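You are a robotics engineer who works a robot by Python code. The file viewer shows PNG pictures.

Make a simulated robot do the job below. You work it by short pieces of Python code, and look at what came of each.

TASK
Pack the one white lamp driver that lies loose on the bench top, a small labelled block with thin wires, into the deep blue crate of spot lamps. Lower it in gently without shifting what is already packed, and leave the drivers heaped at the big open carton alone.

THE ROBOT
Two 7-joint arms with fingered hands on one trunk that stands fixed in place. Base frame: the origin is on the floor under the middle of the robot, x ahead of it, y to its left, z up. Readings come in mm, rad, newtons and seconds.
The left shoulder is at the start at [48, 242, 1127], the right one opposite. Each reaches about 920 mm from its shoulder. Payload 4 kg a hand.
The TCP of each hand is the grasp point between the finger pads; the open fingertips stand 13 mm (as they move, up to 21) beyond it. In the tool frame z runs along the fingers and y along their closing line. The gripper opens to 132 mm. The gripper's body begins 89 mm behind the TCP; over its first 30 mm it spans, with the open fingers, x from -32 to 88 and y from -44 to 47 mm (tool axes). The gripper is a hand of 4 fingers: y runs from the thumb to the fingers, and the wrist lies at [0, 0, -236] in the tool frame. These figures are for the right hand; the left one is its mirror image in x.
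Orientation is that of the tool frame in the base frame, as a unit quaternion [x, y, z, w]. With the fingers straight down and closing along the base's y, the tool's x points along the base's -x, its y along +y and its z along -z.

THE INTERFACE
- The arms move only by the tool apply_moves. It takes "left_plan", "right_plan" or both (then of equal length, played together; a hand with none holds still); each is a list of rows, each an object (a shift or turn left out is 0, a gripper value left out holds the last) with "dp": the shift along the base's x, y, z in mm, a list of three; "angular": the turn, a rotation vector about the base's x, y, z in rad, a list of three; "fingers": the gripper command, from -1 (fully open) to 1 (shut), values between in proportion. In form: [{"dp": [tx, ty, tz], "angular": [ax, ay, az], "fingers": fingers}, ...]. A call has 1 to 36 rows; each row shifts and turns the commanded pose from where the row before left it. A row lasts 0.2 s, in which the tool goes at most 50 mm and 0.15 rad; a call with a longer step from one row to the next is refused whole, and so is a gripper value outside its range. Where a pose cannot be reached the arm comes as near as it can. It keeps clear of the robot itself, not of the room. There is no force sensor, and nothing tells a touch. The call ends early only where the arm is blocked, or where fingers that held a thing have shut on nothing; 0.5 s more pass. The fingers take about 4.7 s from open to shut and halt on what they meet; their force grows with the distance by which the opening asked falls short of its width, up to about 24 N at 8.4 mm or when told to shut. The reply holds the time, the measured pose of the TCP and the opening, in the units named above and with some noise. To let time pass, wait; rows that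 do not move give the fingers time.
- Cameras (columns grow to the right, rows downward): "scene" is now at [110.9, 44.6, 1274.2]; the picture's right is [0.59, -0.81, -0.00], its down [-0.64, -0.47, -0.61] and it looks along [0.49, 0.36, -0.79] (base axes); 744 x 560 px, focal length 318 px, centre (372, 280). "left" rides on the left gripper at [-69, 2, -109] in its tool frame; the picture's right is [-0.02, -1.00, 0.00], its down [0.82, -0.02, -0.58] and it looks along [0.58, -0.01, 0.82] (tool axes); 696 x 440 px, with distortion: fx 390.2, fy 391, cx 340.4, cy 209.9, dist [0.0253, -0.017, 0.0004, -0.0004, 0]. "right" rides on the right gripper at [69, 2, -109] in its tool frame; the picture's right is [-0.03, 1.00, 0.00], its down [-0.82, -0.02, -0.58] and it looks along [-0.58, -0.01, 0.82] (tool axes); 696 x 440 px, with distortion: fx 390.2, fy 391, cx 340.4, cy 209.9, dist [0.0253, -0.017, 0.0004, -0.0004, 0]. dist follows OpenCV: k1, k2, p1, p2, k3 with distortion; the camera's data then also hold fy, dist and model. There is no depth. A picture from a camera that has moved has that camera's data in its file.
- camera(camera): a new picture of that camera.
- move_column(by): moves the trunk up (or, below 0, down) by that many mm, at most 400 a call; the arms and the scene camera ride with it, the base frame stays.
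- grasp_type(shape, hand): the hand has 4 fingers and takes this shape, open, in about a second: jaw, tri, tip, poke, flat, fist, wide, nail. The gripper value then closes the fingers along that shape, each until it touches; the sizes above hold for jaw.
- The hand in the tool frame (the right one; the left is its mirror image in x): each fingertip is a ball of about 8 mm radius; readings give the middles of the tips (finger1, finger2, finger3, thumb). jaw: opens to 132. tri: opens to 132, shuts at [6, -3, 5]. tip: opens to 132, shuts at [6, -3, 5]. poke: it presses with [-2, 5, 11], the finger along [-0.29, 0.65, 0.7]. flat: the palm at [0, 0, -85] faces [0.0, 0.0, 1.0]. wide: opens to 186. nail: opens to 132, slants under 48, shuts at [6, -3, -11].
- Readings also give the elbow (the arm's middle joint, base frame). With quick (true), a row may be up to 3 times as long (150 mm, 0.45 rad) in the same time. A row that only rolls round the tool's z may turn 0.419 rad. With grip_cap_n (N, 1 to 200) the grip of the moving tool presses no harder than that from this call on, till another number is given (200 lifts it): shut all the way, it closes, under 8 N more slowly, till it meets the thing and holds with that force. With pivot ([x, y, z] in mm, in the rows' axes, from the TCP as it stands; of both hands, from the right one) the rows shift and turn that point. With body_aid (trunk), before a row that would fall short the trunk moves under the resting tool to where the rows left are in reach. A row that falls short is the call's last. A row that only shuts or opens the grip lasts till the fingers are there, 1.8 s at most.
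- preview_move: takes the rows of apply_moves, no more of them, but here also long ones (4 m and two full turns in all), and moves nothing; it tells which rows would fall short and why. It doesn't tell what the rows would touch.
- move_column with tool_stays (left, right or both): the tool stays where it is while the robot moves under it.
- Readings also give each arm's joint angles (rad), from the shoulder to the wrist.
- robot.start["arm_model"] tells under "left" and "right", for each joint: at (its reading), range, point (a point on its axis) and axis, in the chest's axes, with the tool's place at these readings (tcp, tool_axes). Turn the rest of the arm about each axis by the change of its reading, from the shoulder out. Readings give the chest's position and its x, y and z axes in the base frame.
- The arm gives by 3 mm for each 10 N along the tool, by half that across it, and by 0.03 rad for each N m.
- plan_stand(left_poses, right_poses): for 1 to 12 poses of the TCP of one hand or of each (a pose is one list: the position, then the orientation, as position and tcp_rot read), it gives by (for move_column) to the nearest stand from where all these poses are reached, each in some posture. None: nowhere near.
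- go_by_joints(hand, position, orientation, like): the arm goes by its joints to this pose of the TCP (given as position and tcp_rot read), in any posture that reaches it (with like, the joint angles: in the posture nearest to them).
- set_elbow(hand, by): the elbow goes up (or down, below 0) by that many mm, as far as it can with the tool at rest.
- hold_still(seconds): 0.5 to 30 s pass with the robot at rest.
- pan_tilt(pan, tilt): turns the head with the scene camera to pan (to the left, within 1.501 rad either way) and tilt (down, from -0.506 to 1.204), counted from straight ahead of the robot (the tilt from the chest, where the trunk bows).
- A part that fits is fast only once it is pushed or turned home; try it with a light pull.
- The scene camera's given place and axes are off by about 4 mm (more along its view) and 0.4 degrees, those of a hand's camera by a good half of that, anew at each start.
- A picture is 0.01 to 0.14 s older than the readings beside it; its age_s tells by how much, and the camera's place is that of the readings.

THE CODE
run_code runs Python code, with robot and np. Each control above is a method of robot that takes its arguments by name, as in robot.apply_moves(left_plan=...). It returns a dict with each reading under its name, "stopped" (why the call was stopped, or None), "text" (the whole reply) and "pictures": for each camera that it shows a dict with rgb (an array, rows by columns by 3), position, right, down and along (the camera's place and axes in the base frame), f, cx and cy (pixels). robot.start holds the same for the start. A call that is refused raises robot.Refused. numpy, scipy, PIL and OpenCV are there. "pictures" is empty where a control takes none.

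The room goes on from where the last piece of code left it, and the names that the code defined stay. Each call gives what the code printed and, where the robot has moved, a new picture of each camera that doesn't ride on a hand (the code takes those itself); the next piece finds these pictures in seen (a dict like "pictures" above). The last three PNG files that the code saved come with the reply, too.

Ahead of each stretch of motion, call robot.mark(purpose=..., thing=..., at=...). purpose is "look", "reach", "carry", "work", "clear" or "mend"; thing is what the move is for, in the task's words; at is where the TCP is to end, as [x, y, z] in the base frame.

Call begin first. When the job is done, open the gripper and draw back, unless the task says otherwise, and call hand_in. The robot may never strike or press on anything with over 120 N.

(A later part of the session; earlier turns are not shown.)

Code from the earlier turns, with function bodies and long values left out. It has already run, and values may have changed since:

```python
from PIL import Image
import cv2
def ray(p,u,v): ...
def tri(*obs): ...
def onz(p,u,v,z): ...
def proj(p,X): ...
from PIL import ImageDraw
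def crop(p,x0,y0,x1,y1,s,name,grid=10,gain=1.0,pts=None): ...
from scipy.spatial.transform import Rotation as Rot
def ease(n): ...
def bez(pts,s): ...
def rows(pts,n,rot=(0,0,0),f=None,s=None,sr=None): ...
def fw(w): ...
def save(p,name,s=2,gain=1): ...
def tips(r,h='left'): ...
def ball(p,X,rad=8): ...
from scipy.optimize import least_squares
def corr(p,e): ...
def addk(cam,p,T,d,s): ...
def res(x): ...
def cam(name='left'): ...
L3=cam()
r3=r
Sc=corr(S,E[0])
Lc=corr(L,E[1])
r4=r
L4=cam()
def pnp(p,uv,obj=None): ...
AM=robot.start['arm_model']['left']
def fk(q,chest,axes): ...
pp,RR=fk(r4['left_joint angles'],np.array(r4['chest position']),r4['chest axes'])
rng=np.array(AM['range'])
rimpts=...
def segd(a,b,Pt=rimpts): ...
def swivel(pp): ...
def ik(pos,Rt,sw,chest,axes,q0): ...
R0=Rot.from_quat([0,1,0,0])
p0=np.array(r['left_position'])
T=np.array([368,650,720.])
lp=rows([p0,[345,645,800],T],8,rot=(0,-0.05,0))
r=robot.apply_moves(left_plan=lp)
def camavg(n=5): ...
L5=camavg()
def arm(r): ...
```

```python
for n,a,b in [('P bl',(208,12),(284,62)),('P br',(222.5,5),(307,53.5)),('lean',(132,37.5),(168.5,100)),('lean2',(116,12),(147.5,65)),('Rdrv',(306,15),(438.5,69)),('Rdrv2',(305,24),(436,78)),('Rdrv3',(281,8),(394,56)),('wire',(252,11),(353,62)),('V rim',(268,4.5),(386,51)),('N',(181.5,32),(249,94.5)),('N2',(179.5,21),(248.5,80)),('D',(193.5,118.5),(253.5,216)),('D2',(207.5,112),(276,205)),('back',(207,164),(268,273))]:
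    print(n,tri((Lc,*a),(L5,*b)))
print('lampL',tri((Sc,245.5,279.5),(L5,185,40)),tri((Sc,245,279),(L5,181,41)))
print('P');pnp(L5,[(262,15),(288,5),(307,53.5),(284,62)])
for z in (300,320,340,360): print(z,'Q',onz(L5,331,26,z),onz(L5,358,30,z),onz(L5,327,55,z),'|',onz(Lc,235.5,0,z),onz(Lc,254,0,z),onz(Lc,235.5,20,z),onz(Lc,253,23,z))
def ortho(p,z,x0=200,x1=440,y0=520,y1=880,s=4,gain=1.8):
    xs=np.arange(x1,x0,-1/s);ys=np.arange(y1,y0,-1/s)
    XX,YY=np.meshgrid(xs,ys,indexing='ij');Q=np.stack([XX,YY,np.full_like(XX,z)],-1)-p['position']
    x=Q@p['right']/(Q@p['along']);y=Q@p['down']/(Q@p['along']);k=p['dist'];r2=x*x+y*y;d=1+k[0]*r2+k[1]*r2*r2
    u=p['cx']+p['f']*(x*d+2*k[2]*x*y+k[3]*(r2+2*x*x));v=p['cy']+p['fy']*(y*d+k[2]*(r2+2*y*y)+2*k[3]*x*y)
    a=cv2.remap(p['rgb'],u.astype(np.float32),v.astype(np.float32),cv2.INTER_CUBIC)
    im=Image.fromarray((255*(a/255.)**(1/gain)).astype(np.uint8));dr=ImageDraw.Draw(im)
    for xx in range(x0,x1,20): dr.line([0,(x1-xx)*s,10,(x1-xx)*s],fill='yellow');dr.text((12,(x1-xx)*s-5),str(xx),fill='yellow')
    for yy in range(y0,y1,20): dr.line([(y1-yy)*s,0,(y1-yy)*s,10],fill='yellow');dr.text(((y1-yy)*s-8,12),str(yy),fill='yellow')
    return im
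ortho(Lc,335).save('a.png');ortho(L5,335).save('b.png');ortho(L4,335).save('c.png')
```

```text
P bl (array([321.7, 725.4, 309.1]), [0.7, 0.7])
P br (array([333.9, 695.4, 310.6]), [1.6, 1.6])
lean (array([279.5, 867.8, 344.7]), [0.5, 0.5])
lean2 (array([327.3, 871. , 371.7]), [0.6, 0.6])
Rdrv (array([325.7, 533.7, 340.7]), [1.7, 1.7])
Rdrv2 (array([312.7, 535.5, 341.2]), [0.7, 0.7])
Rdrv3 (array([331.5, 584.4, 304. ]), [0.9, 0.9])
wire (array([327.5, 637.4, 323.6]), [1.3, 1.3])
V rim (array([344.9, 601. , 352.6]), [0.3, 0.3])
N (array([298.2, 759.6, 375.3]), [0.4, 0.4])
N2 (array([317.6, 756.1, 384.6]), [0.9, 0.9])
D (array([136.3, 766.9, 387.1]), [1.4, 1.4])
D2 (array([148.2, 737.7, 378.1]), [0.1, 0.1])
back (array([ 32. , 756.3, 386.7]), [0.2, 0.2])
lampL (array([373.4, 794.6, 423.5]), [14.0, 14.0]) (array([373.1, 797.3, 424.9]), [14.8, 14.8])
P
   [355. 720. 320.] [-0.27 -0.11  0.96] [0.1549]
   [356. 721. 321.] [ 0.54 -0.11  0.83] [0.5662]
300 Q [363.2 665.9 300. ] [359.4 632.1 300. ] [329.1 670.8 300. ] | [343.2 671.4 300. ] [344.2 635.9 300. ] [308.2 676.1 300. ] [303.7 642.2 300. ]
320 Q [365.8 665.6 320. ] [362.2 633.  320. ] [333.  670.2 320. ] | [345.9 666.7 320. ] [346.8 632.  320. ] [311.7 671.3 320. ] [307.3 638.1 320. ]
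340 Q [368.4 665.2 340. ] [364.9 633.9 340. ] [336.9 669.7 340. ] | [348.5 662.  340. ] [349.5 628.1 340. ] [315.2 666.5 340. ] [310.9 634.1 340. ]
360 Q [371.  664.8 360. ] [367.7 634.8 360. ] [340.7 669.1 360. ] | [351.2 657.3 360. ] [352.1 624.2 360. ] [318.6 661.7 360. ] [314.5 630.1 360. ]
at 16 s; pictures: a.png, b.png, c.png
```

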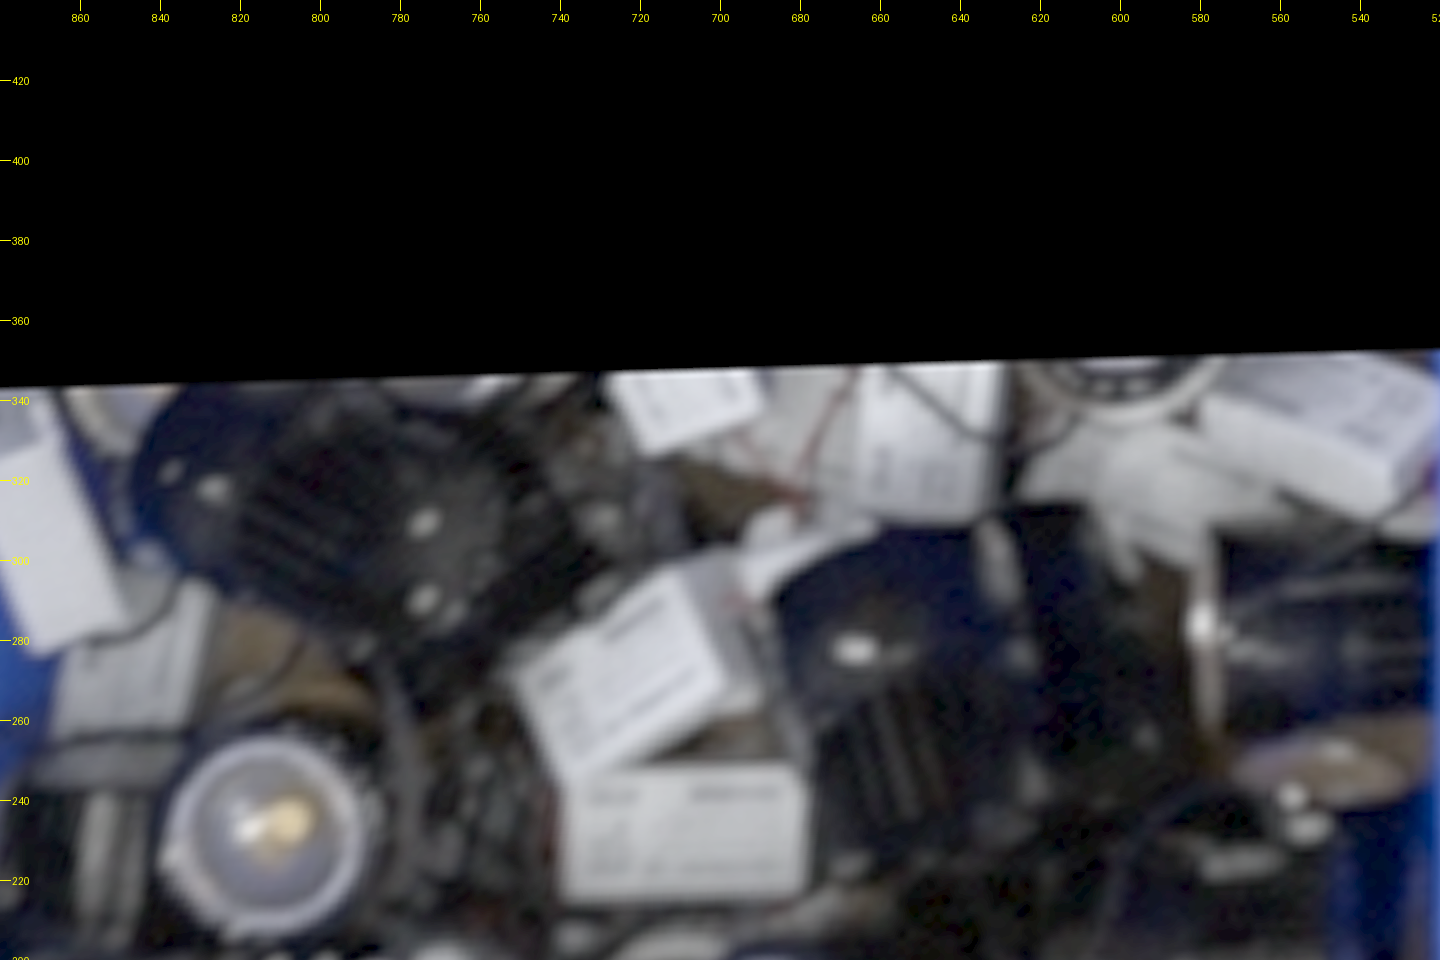

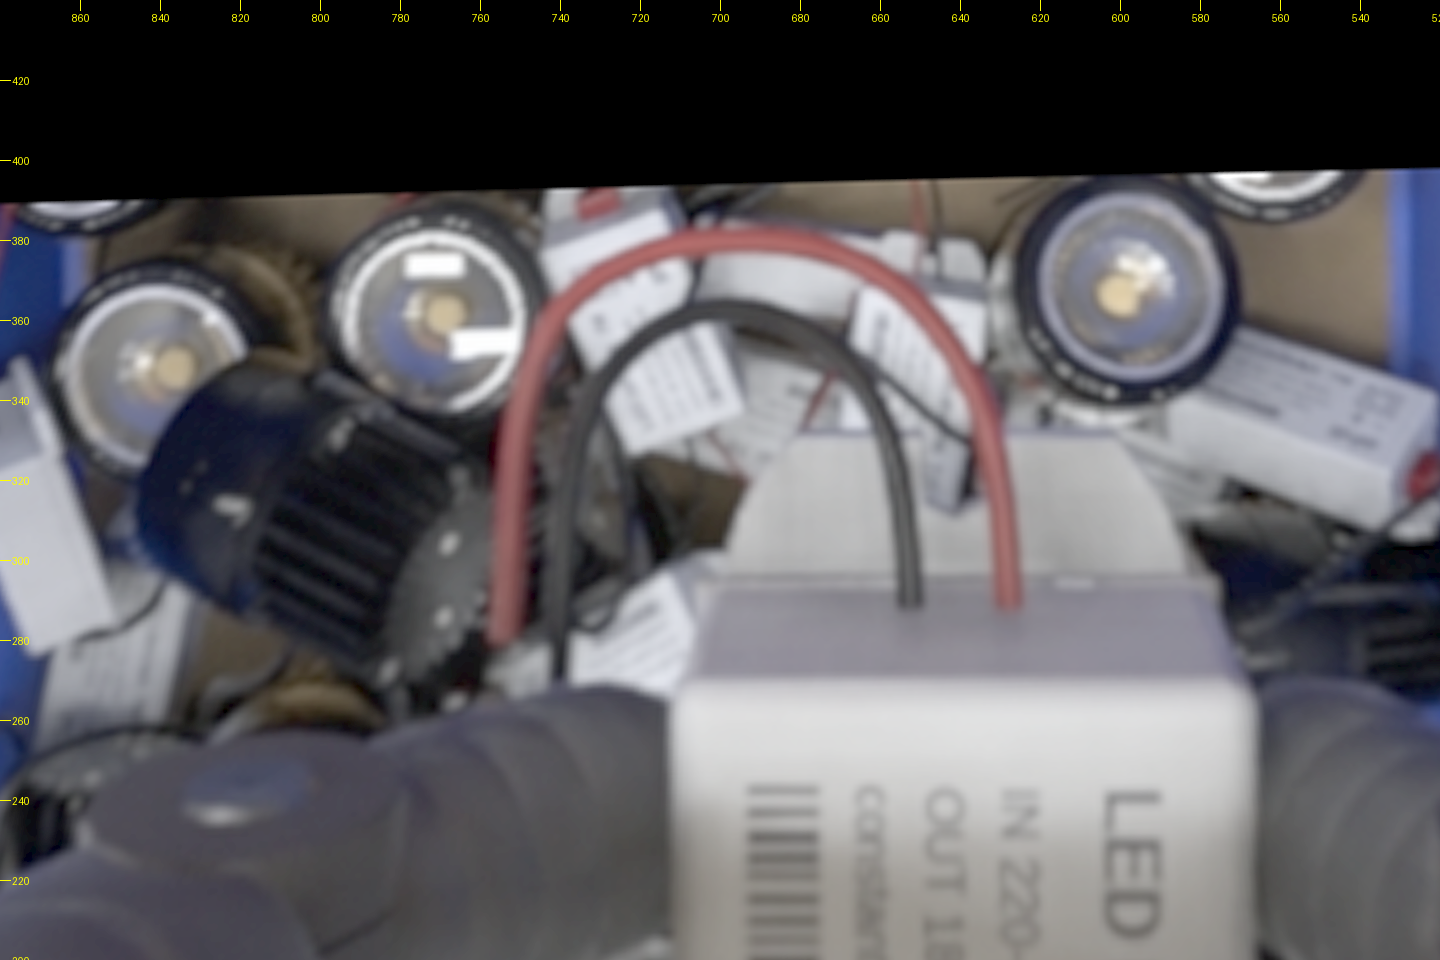

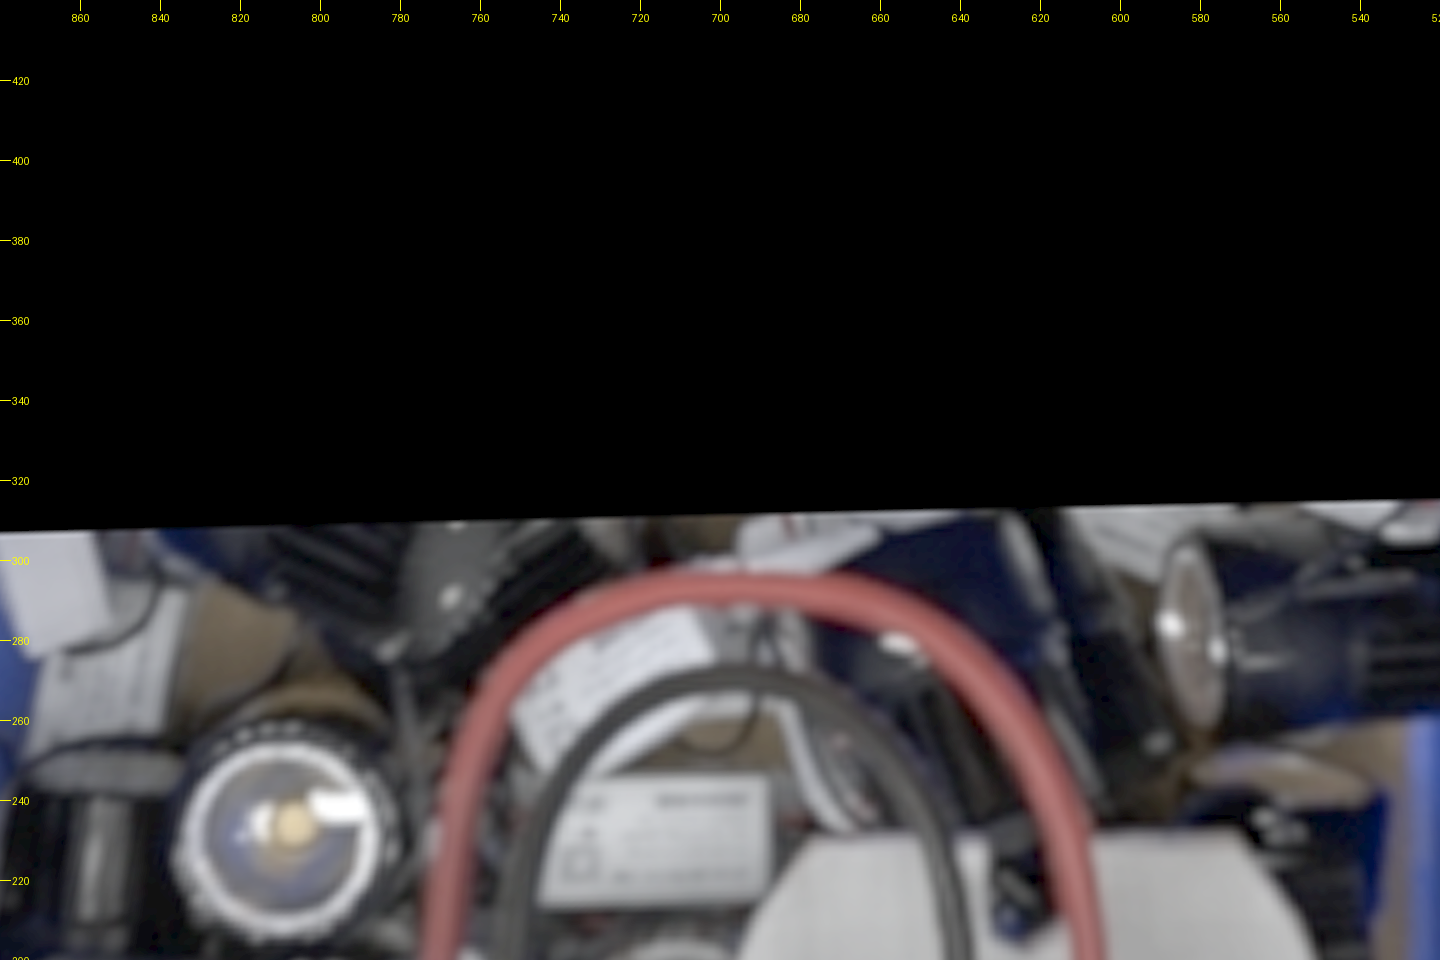

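```python
for pos in ([368,602,371],[358,680,340],[430,660,292]):
  for dz in (-150,-200,-250,-300):
    for sw in (20,35,50):
        ch=np.array(r['chest position'])+[0,0,dz]
        q,c=ik(np.array(pos),R0.as_matrix(),np.radians(sw),ch,r['chest axes'],r['left_joint angles'])
        p_,_=fk(q,ch,r['chest axes'])
        print(pos,dz,sw,q.round(2),round(c,1),p_[3].round(0),round(segd(p_[1],p_[3])),round(segd(p_[3],p_[4])),round(segd(p_[4],p_[5])))
print(robot.preview_move(left_plan=[{'dp':[0,0,-50]}]*6)['text'])
```

```text
[368, 602, 371] -150 20 [ 1.38  1.03 -2.57  1.13 -0.86  0.42 -1.85] 4.1 [229. 538. 897.] 171 114 91
[368, 602, 371] -150 35 [ 1.24  1.11 -2.26  1.13 -1.16  0.52 -1.71] 0.0 [201. 550. 885.] 163 115 97
[368, 602, 371] -150 50 [ 0.95  1.17 -1.77  1.13 -1.44  0.66 -1.64] 0.0 [168. 557. 863.] 145 110 100
[368, 602, 371] -200 20 [ 1.56  1.16 -2.57  1.29 -1.14  0.52 -1.67] 63.6 [201. 561. 884.] 160 120 103
[368, 602, 371] -200 35 [ 1.54  1.18 -2.52  1.31 -1.21  0.53 -1.63] 0.0 [194. 564. 883.] 160 121 103
[368, 602, 371] -200 50 [ 1.18  1.28 -1.96  1.31 -1.47  0.69 -1.56] 0.0 [156. 574. 856.] 139 118 107
[368, 602, 371] -250 20 [ 1.73  1.28 -2.57  1.42 -1.32  0.66 -1.57] 205.7 [168. 577. 859.] 132 122 110
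[368, 602, 371] -250 35 [ 1.75  1.29 -2.57  1.43 -1.36  0.66 -1.55] 28.5 [164. 578. 860.] 133 123 108
[368, 602, 371] -250 50 [ 1.57  1.35 -2.31  1.44 -1.46  0.74 -1.52] 0.0 [145. 583. 847.] 124 122 107
[368, 602, 371] -300 20 [ 1.92  1.39 -2.57  1.51 -1.44  0.84 -1.53] 445.2 [134. 588. 822.] 93 119 111
[368, 602, 371] -300 35 [ 1.93  1.4  -2.57  1.53 -1.47  0.84 -1.51] 148.6 [128. 589. 822.] 93 120 110
[368, 602, 371] -300 50 [ 1.95  1.42 -2.57  1.55 -1.49  0.85 -1.5 ] 10.8 [122. 590. 822.] 92 121 108
[358, 680, 340] -150 20 [ 1.    0.94 -2.26  0.58 -0.47  0.65 -2.36] 0.0 [213. 515. 820.] 91 78 93
[358, 680, 340] -150 35 [ 0.89  0.98 -1.92  0.58 -0.8   0.7  -2.26] 0.0 [197. 520. 813.] 86 77 96
[358, 680, 340] -150 50 [ 0.76  0.99 -1.56  0.58 -1.1   0.76 -2.19] 0.0 [182. 522. 804.] 78 71 97
[358, 680, 340] -200 20 [ 1.3   1.07 -2.52  0.89 -0.56  0.57 -2.24] 0.0 [212. 545. 837.] 116 106 116
[358, 680, 340] -200 35 [ 1.13  1.14 -2.12  0.89 -0.92  0.65 -2.09] 0.0 [186. 554. 825.] 108 106 121
[358, 680, 340] -200 50 [ 0.87  1.18 -1.64  0.89 -1.22  0.75 -2.  ] 0.0 [160. 558. 808.] 94 98 122
[358, 680, 340] -250 20 [ 1.52  1.19 -2.57  1.06 -0.81  0.62 -2.07] 32.3 [190. 565. 830.] 108 116 129
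[358, 680, 340] -250 35 [ 1.45  1.24 -2.41  1.08 -0.97  0.65 -1.99] 0.0 [176. 570. 826.] 106 117 132
[358, 680, 340] -250 50 [ 1.08  1.3  -1.82  1.08 -1.27  0.77 -1.9 ] 0.0 [145. 576. 803.] 88 109 135
[358, 680, 340] -300 20 [ 1.72  1.31 -2.57  1.18 -1.06  0.74 -1.94] 167.4 [159. 580. 807.] 81 114 139
[358, 680, 340] -300 35 [ 1.74  1.33 -2.57  1.21 -1.11  0.73 -1.9 ] 17.1 [152. 582. 809.] 83 117 139
[358, 680, 340] -300 50 [ 1.5   1.39 -2.2   1.23 -1.27  0.81 -1.84] 0.0 [132. 587. 795.] 72 112 142
[430, 660, 292] -150 20 [ 0.85  0.67 -2.24  0.18 -0.36  0.69 -2.35] 435.5 [233. 445. 751.] 37 3 30
[430, 660, 292] -150 35 [ 0.83  0.68 -1.95  0.18 -0.67  0.71 -2.32] 435.5 [233. 445. 751.] 37 4 31
[430, 660, 292] -150 50 [ 0.8   0.69 -1.67  0.18 -0.95  0.73 -2.29] 435.4 [233. 445. 751.] 37 2 31
[430, 660, 292] -200 20 [ 0.94  0.71 -2.3   0.18 -0.35  0.84 -2.36] 22.5 [244. 456. 722.] 21 16 39
[430, 660, 292] -200 35 [ 0.91  0.72 -2.    0.18 -0.64  0.85 -2.33] 22.5 [244. 456. 722.] 21 16 41
[430, 660, 292] -200 50 [ 0.88  0.73 -1.72  0.18 -0.93  0.87 -2.31] 22.5 [243. 456. 722.] 21 15 43
[430, 660, 292] -250 20 [ 1.25  0.89 -2.5   0.65 -0.46  0.71 -2.23] 0.0 [254. 507. 759.] 30 28 79
[430, 660, 292] -250 35 [ 1.16  0.95 -2.17  0.65 -0.79  0.76 -2.12] 0.0 [237. 516. 751.] 27 29 86
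[430, 660, 292] -250 50 [ 1.03  0.98 -1.82  0.65 -1.09  0.83 -2.05] 0.0 [221. 521. 739.] 18 27 90
[430, 660, 292] -300 20 [ 1.48  1.01 -2.57  0.88 -0.66  0.7  -2.09] 17.8 [243. 533. 763.] 40 50 98
[430, 660, 292] -300 35 [ 1.42  1.06 -2.38  0.9  -0.86  0.73 -2.  ] 0.0 [228. 541. 758.] 37 53 104
[430, 660, 292] -300 50 [ 1.23  1.12 -1.97  0.9  -1.16  0.83 -1.91] 0.0 [205. 549. 739.] 23 55 110
left hand would fall short: row 6 (row 6: the arm is stretched; short by 16.0 mm and 0.0 rad; the last pose is in reach with the trunk moved by -100.0 mm; with body_aid the robot looks for a place from which the rows are in reach)
left fingertips at the last pose, as now bent (base frame): [[387.0, 672.0, 416.0], [351.0, 672.0, 414.0], [351.0, 628.0, 414.0], [387.0, 629.0, 416.0]]
at 16 s; pictures: scene
```

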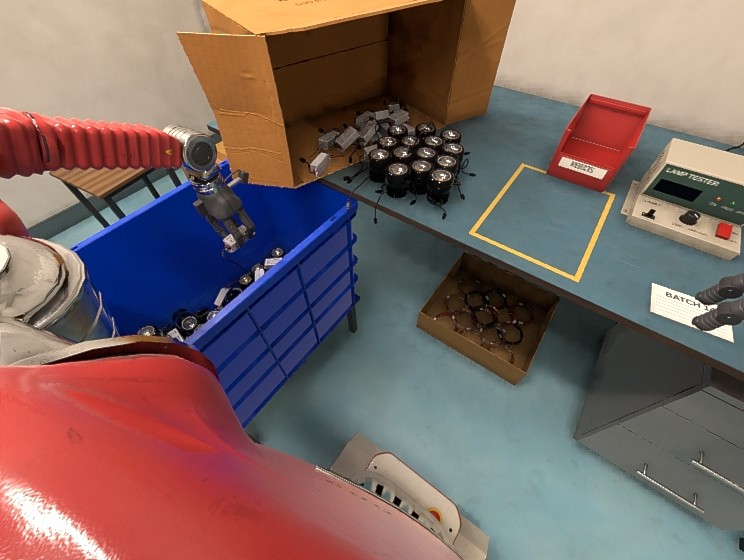

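```python
p0=np.array(r['left_position']); T=np.array([368,628,610.])
lp=rows([p0,T],6)
robot.mark(purpose='carry',thing='white lamp driver',at=[370,601,372])
r=robot.apply_moves(left_plan=lp); print(r['text']); r6=r; arm(r)
L6=camavg(); crop(L6,160,0,540,140,5,'b.png',gain=1.8,grid=20); ortho(L6,335).save('c.png')
```

```text
t: 17.8
left_position: [368.5, 628.3, 612.0]
left_tcp_rot: [0.001, 1.0, 0.0, 0.026]
left_gripper_width: 29.4
left_shape: jaw
left_fingertips: [[-18.0, 21.7, 4.6], [18.6, 22.1, 4.7], [18.3, -22.1, 4.6], [-17.8, -21.6, 5.1]]
left_joint angles: [1.251, 1.391, -1.948, 1.365, -1.463, 0.724, -1.63]
left_elbow: [124.9, 586.6, 1078.9]
right_position: [448.3, -201.5, 1002.1]
right_tcp_rot: [0.0, 1.0, 0.0, -0.001]
right_gripper_width: 132.3
right_shape: jaw
right_fingertips: [[17.3, 73.9, 5.0], [-18.6, 74.1, 5.3], [-18.0, -74.5, 5.6], [18.9, -74.3, 4.6]]
right_joint angles: [1.794, 0.84, -1.381, 2.009, 1.765, -1.787, -0.374]
right_elbow: [301.3, -484.6, 1162.2]
left joints allow a turn about the tool's z of: [1.396, -4.538]
trunk travel left (down, up): [-355.0, 401.0]
chest position: [29.5, 0.7, 1129.1]
chest axes: [[0.9943, 0.0, -0.1066], [0.0, 1.0, 0.0], [0.1066, 0.0, 0.9943]]
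head pan, tilt: [0.63, 0.915]
swivel 53.0 clear 359 179
at 18 s; pictures: scene, b.png, c.png
```

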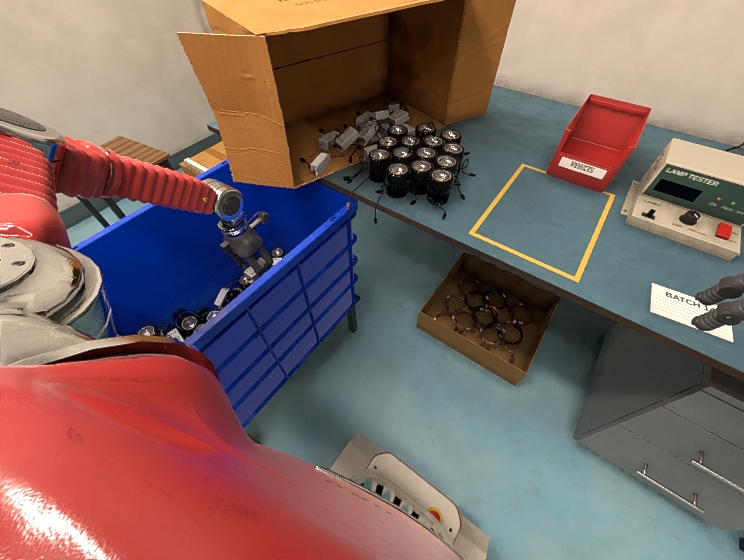

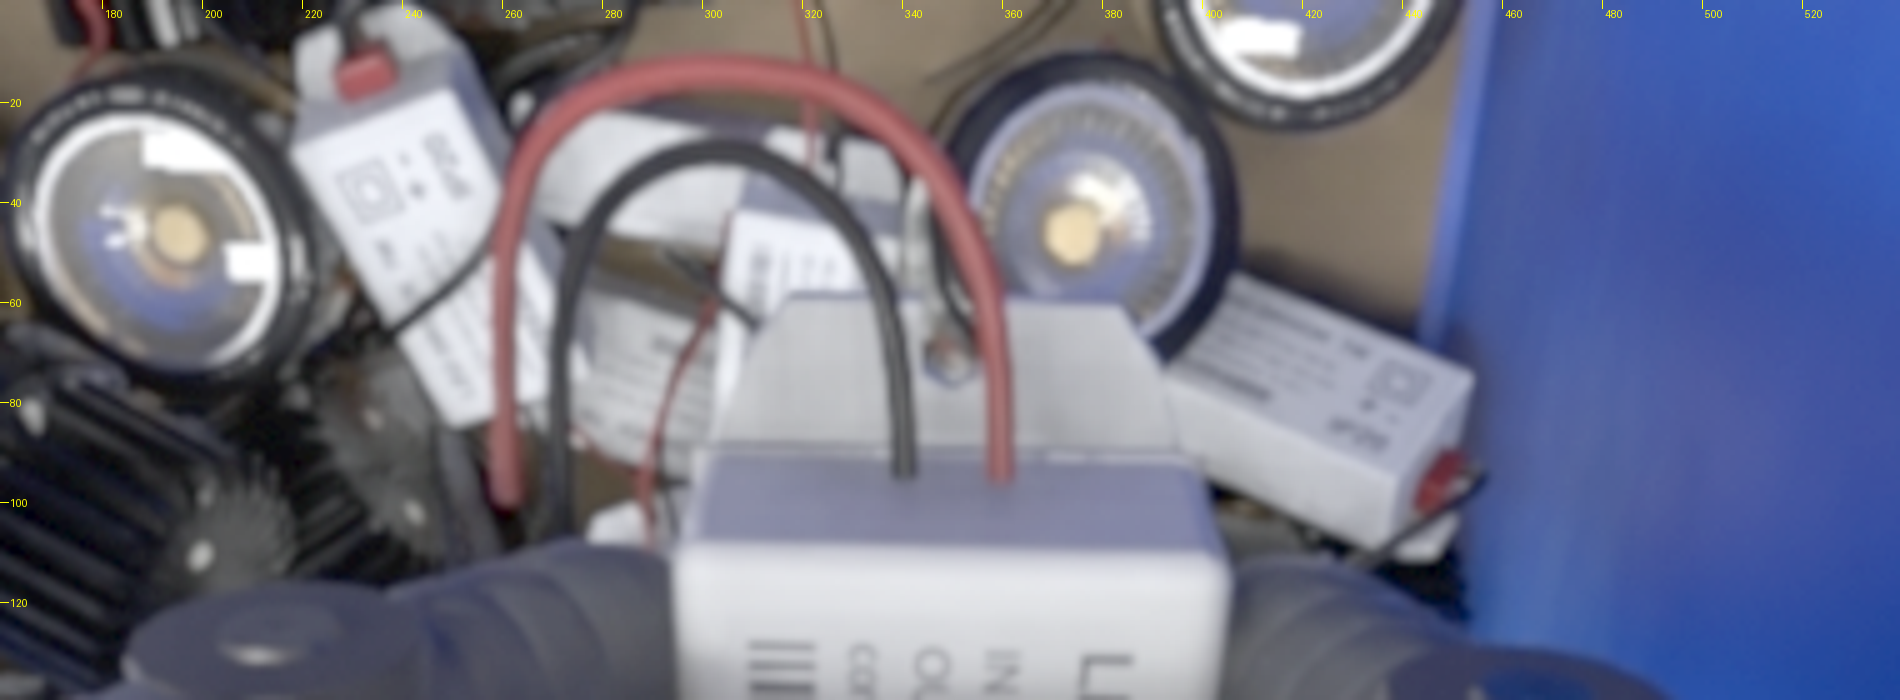

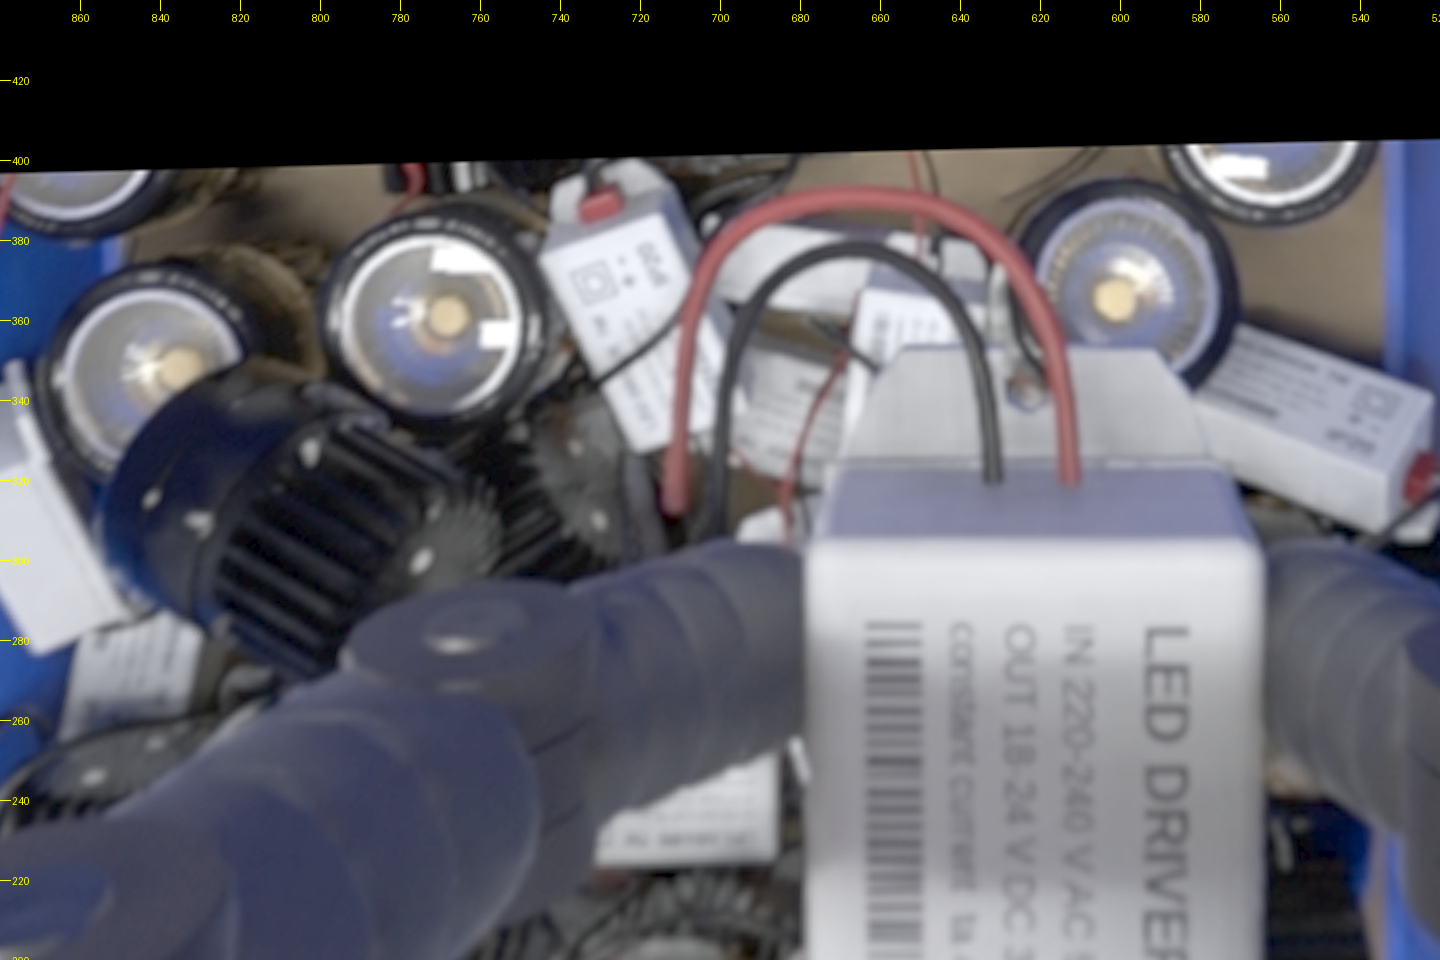

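```python
crop(L6,205,0,365,115,10,'a.png',gain=1.3,grid=10)
def multi(items,name):
    W=sum(i.width for i in items)+10*len(items);H=max(i.height for i in items);o=Image.new('RGB',(W,H),'white');x=0
    for i in items:o.paste(i,(x,0));x+=i.width+10
    o.save(name)
multi([ortho(p,360,200,360,560,740,5,gain=2.6) for p in (Lc,L4)],'b.png')
crop(L5,250,0,420,100,10,'c.png',gain=1.3,grid=10)
# finger joints in the tool frame
Rt=Rot.from_quat(r3['left_tcp_rot']);pt=np.array(r3['left_position'])
for uv,x in [((217,126),-27),((125,185),-29),((466,138),-27),((234,232),9),((458,234),9),((590,215),-18)]:
    o,d=ray(L3,*uv);o=Rt.inv().apply(o-pt);d=Rt.inv().apply(d);print(uv,(o+d*(x-o[0])/d[0]).round(1))
Rt=Rot.from_quat(r6['left_tcp_rot']);pt=np.array(r6['left_position'])
for n,uv,z in [('top',(294,112),-2.3),('top',(405.5,113),-2.3),('top',(302.5,265),-2.3),('top',(387.5,266),-2.3),('tab',(317,58),16.5),('tab',(384,60),16.5),('base',(299,89),16.5),('base',(401,91),16.5),('red',(303,14),12),('red',(261,98),15)]:
    o,d=ray(L6,*uv);o=Rt.inv().apply(o-pt);d=Rt.inv().apply(d);print(n,(o+d*(z-o[2])/d[2]).round(1))
```

```text
(217, 126) [-27.   36.4 -11.5]
(125, 185) [-29.   45.4 -45.5]
(466, 138) [-27.  -30.9 -15.3]
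(234, 232) [  9.   36.3 -12.6]
(458, 234) [  9.  -36.9 -11.2]
(590, 215) [-18.  -56.4 -36.8]
top [-26.8  18.5  -2.3]
top [-27.3 -13.6  -2.3]
top [33.2 18.  -2.3]
top [ 32.9 -14.1  -2.3]
tab [-37.1  12.7  16.5]
tab [-37.   -8.2  16.5]
base [-27.2  18.7  16.5]
base [-27.4 -14.6  16.5]
red [-50.   16.3  12. ]
red [-24.4  31.1  15. ]
at 18 s; pictures: a.png, b.png, c.png
```

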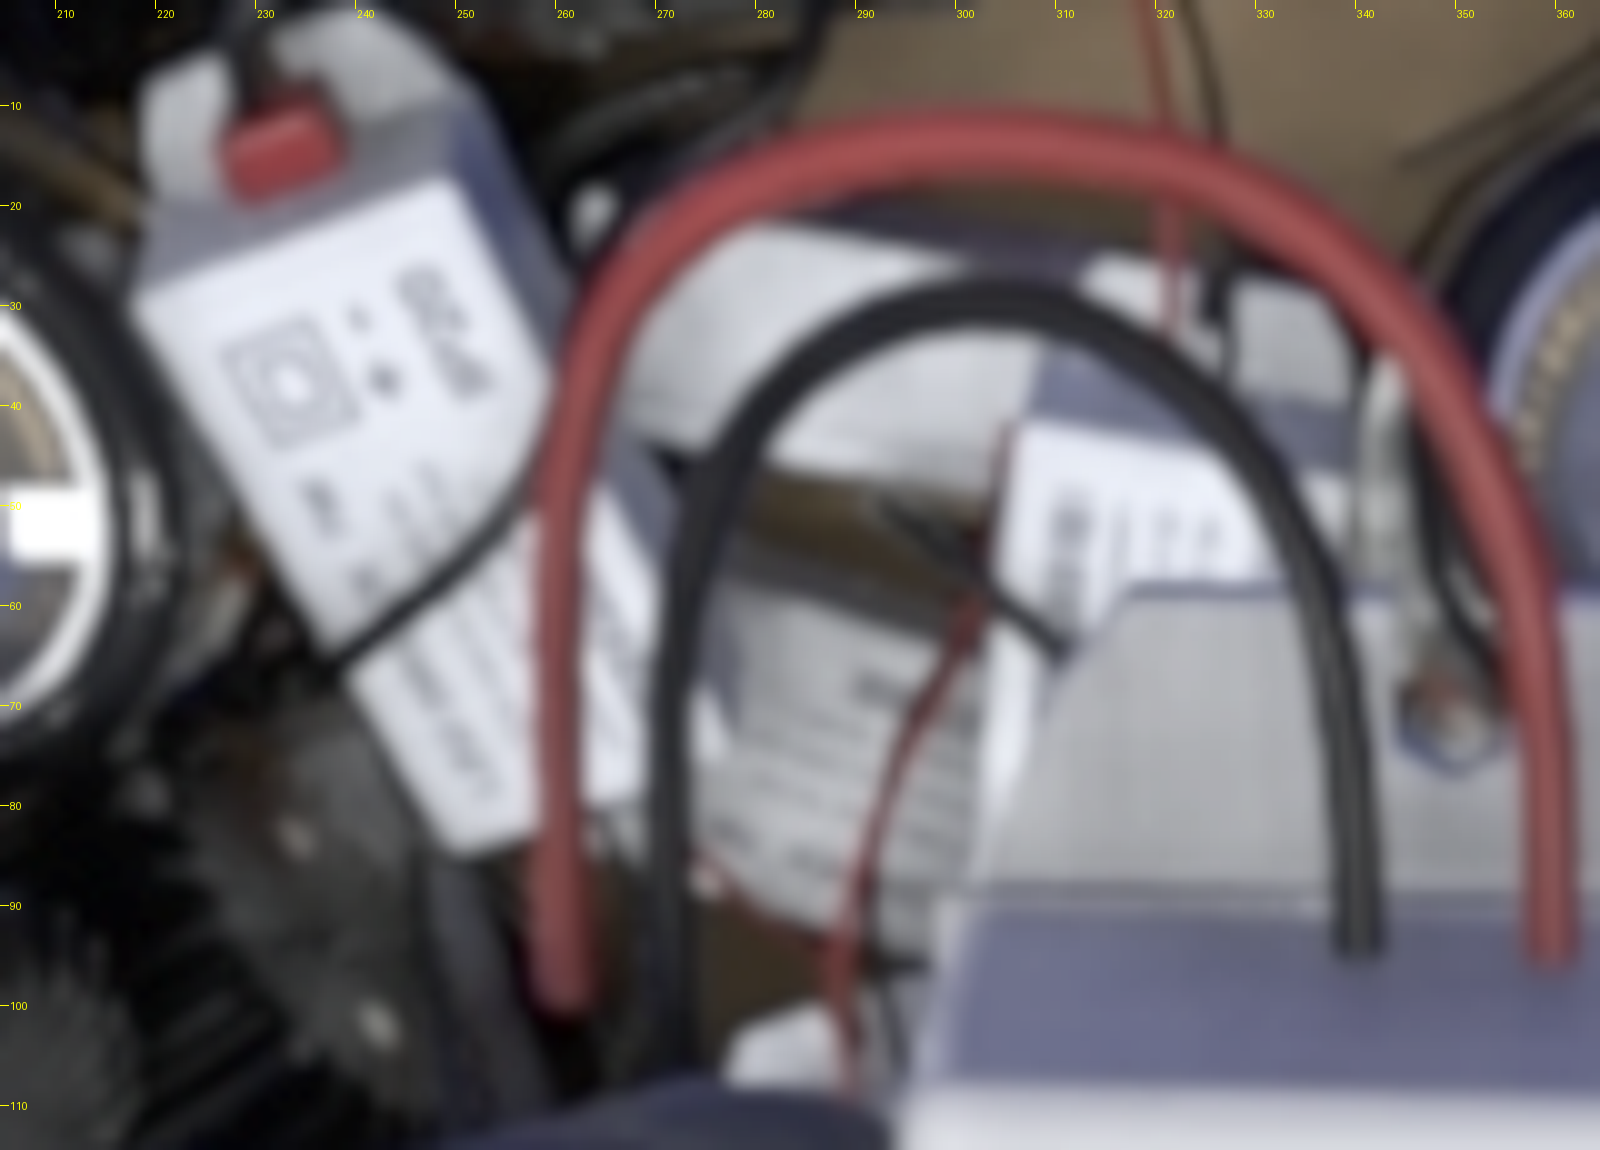

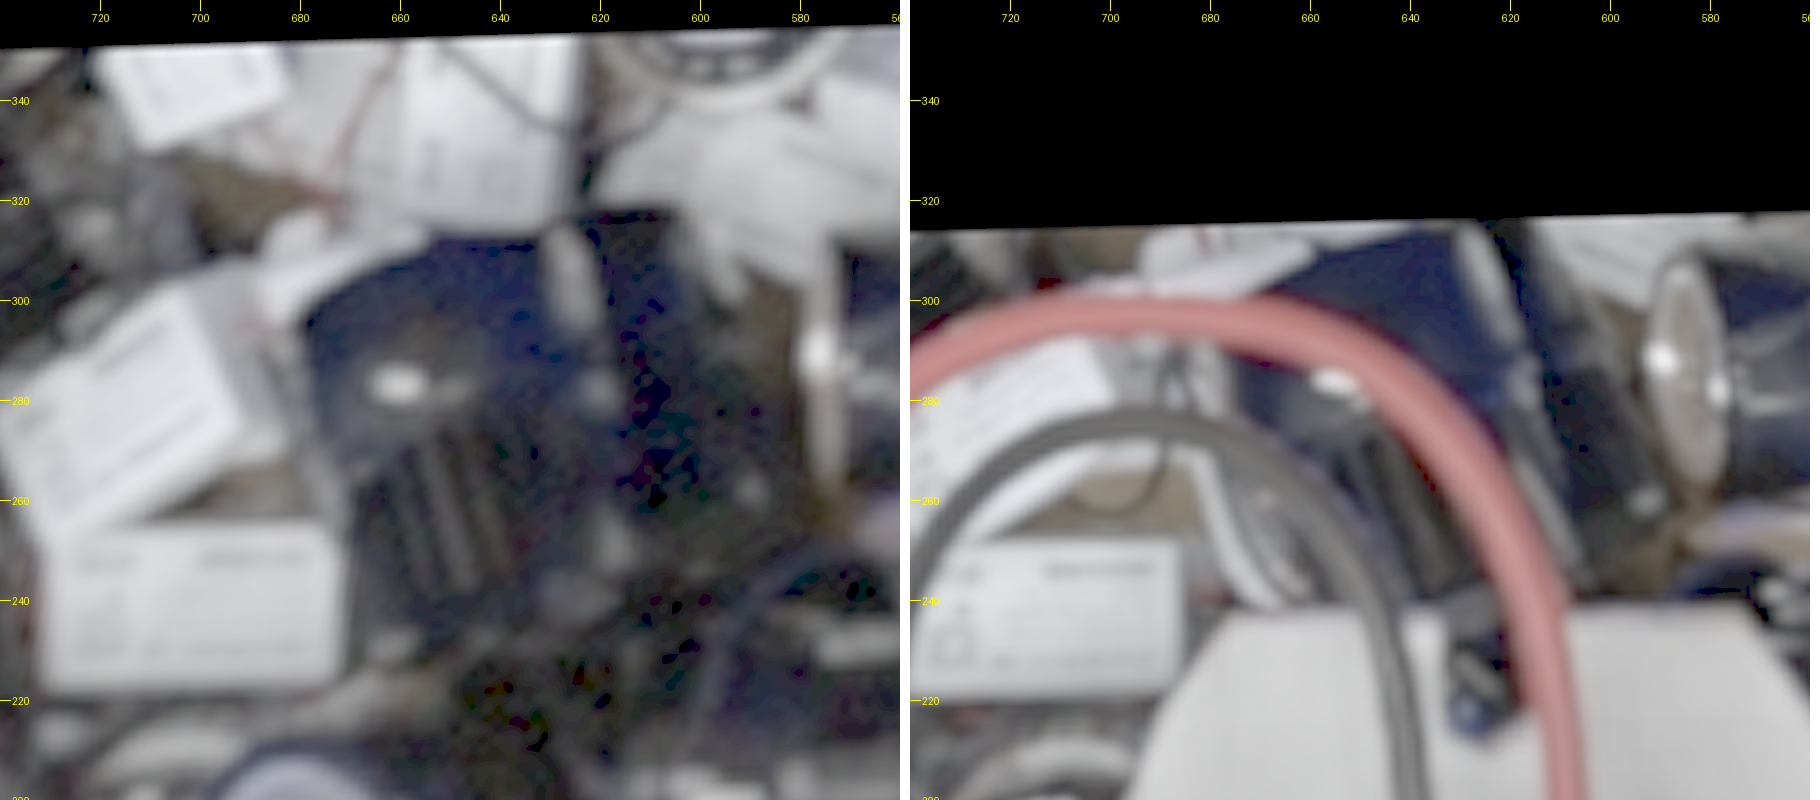

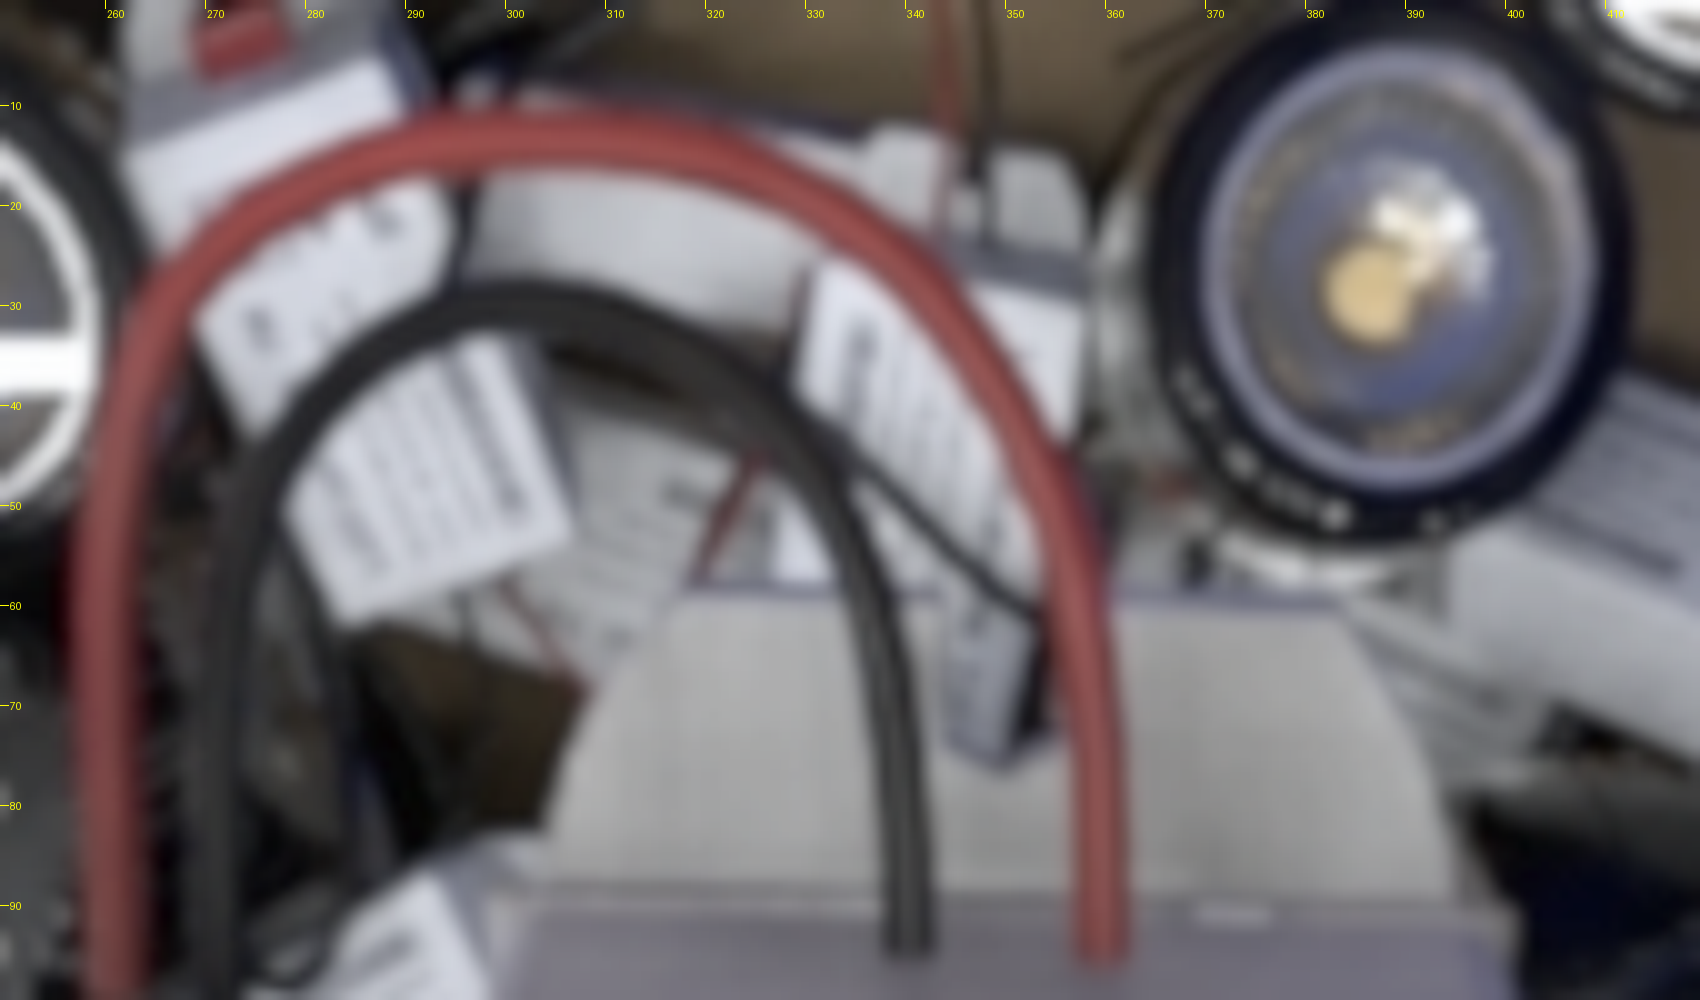

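```python
def fitbox(obs,x0):
    def f(x):
        R=Rot.from_rotvec(x[3:]);return np.concatenate([proj(p,R.apply(o)+x[:3])-uv for p,o,uv in obs])
    s=least_squares(f,x0,x_scale=[1,1,1,.02,.02,.02]);R=Rot.from_rotvec(s.x[3:])
    print(s.x[:3].round(1),R.as_euler('ZYX',degrees=True).round(1),'rms',np.sqrt(np.mean(s.fun**2)).round(2),'sd',(0.6*np.sqrt(np.diag(np.linalg.inv(s.jac.T@s.jac)))).round(2))
    print((R.apply([[30,16,0],[30,-16,0],[-30,-16,0],[-30,16,0]])+s.x[:3]).round(0));return s.x
A_,B_,C_,D_=[30,16,0],[30,-16,0],[-30,-16,0],[-30,16,0];Ab,Bb=[30,16,-19],[30,-16,-19]
oP=[(L6,A_,(218,29.5)),(L6,B_,(249,17)),(L6,C_,(277,76)),(L6,D_,(250,85.5)),(L6,Ab,(219.5,20.5)),(L6,Bb,(252,8.5)),(L5,A_,(262,15)),(L5,B_,(287,5)),(L5,C_,(306.5,53)),(L5,D_,(283.5,62)),(L5,Ab,(262,9.5)),(Lc,D_,(208,12)),(Lc,C_,(222.5,5))]
oQ=[(L6,A_,(306.5,41)),(L6,B_,(339.5,47)),(L6,Ab,(308.5,33.5)),(L6,Bb,(339,40)),(L5,A_,(331,25.5)),(L5,B_,(358,30)),(L5,Bb,(357.5,25)),(Lc,D_,(235.5,21)),(Lc,C_,(253,23.5))]
xP=fitbox(oP,[355,720,320,0,0,.3]);xQ=fitbox(oQ,[335,650,320,0,0,0])
def cyl(c,a,R=27.5,Lh=39):
    a=np.array(a,float);a/=np.linalg.norm(a);u=np.cross(a,[.3,.5,.1]);u/=np.linalg.norm(u);v=np.cross(a,u)
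    return [np.array(c)+a*h+R*(np.cos(t)*u+np.sin(t)*v) for h in (-Lh,Lh) for t in np.linspace(0,6.283,30,endpoint=False)]
M=cyl([271,640,335],[.93,.36,0])
def ov(p,box,s,pts,g=2.4):
    crop(p,*box,s,'t.png',gain=g,grid=20,pts=[proj(p,x) for x in pts]);im=Image.open('t.png');im.load();return im
multi([ov(Lc,(190,0,300,90),8,M),ov(L4,(270,0,410,100),7,M)],'b.png')
import os;os.remove('t.png')
```

```text
[354.6 720.4 324.8] [ 20.4 -16.   -0.3] rms 0.76 sd [0.36 0.5  2.26 0.02 0.02 0.01]
[[376. 745. 333.]
 [387. 715. 333.]
 [333. 695. 317.]
 [322. 725. 316.]]
[334.7 653.7 314.4] [ -8.3 -11.    1. ] rms 0.42 sd [0.58 0.43 3.76 0.03 0.02 0.01]
[[366. 665. 320.]
 [362. 634. 320.]
 [303. 642. 308.]
 [308. 674. 309.]]
at 18 s; pictures: b.png
```

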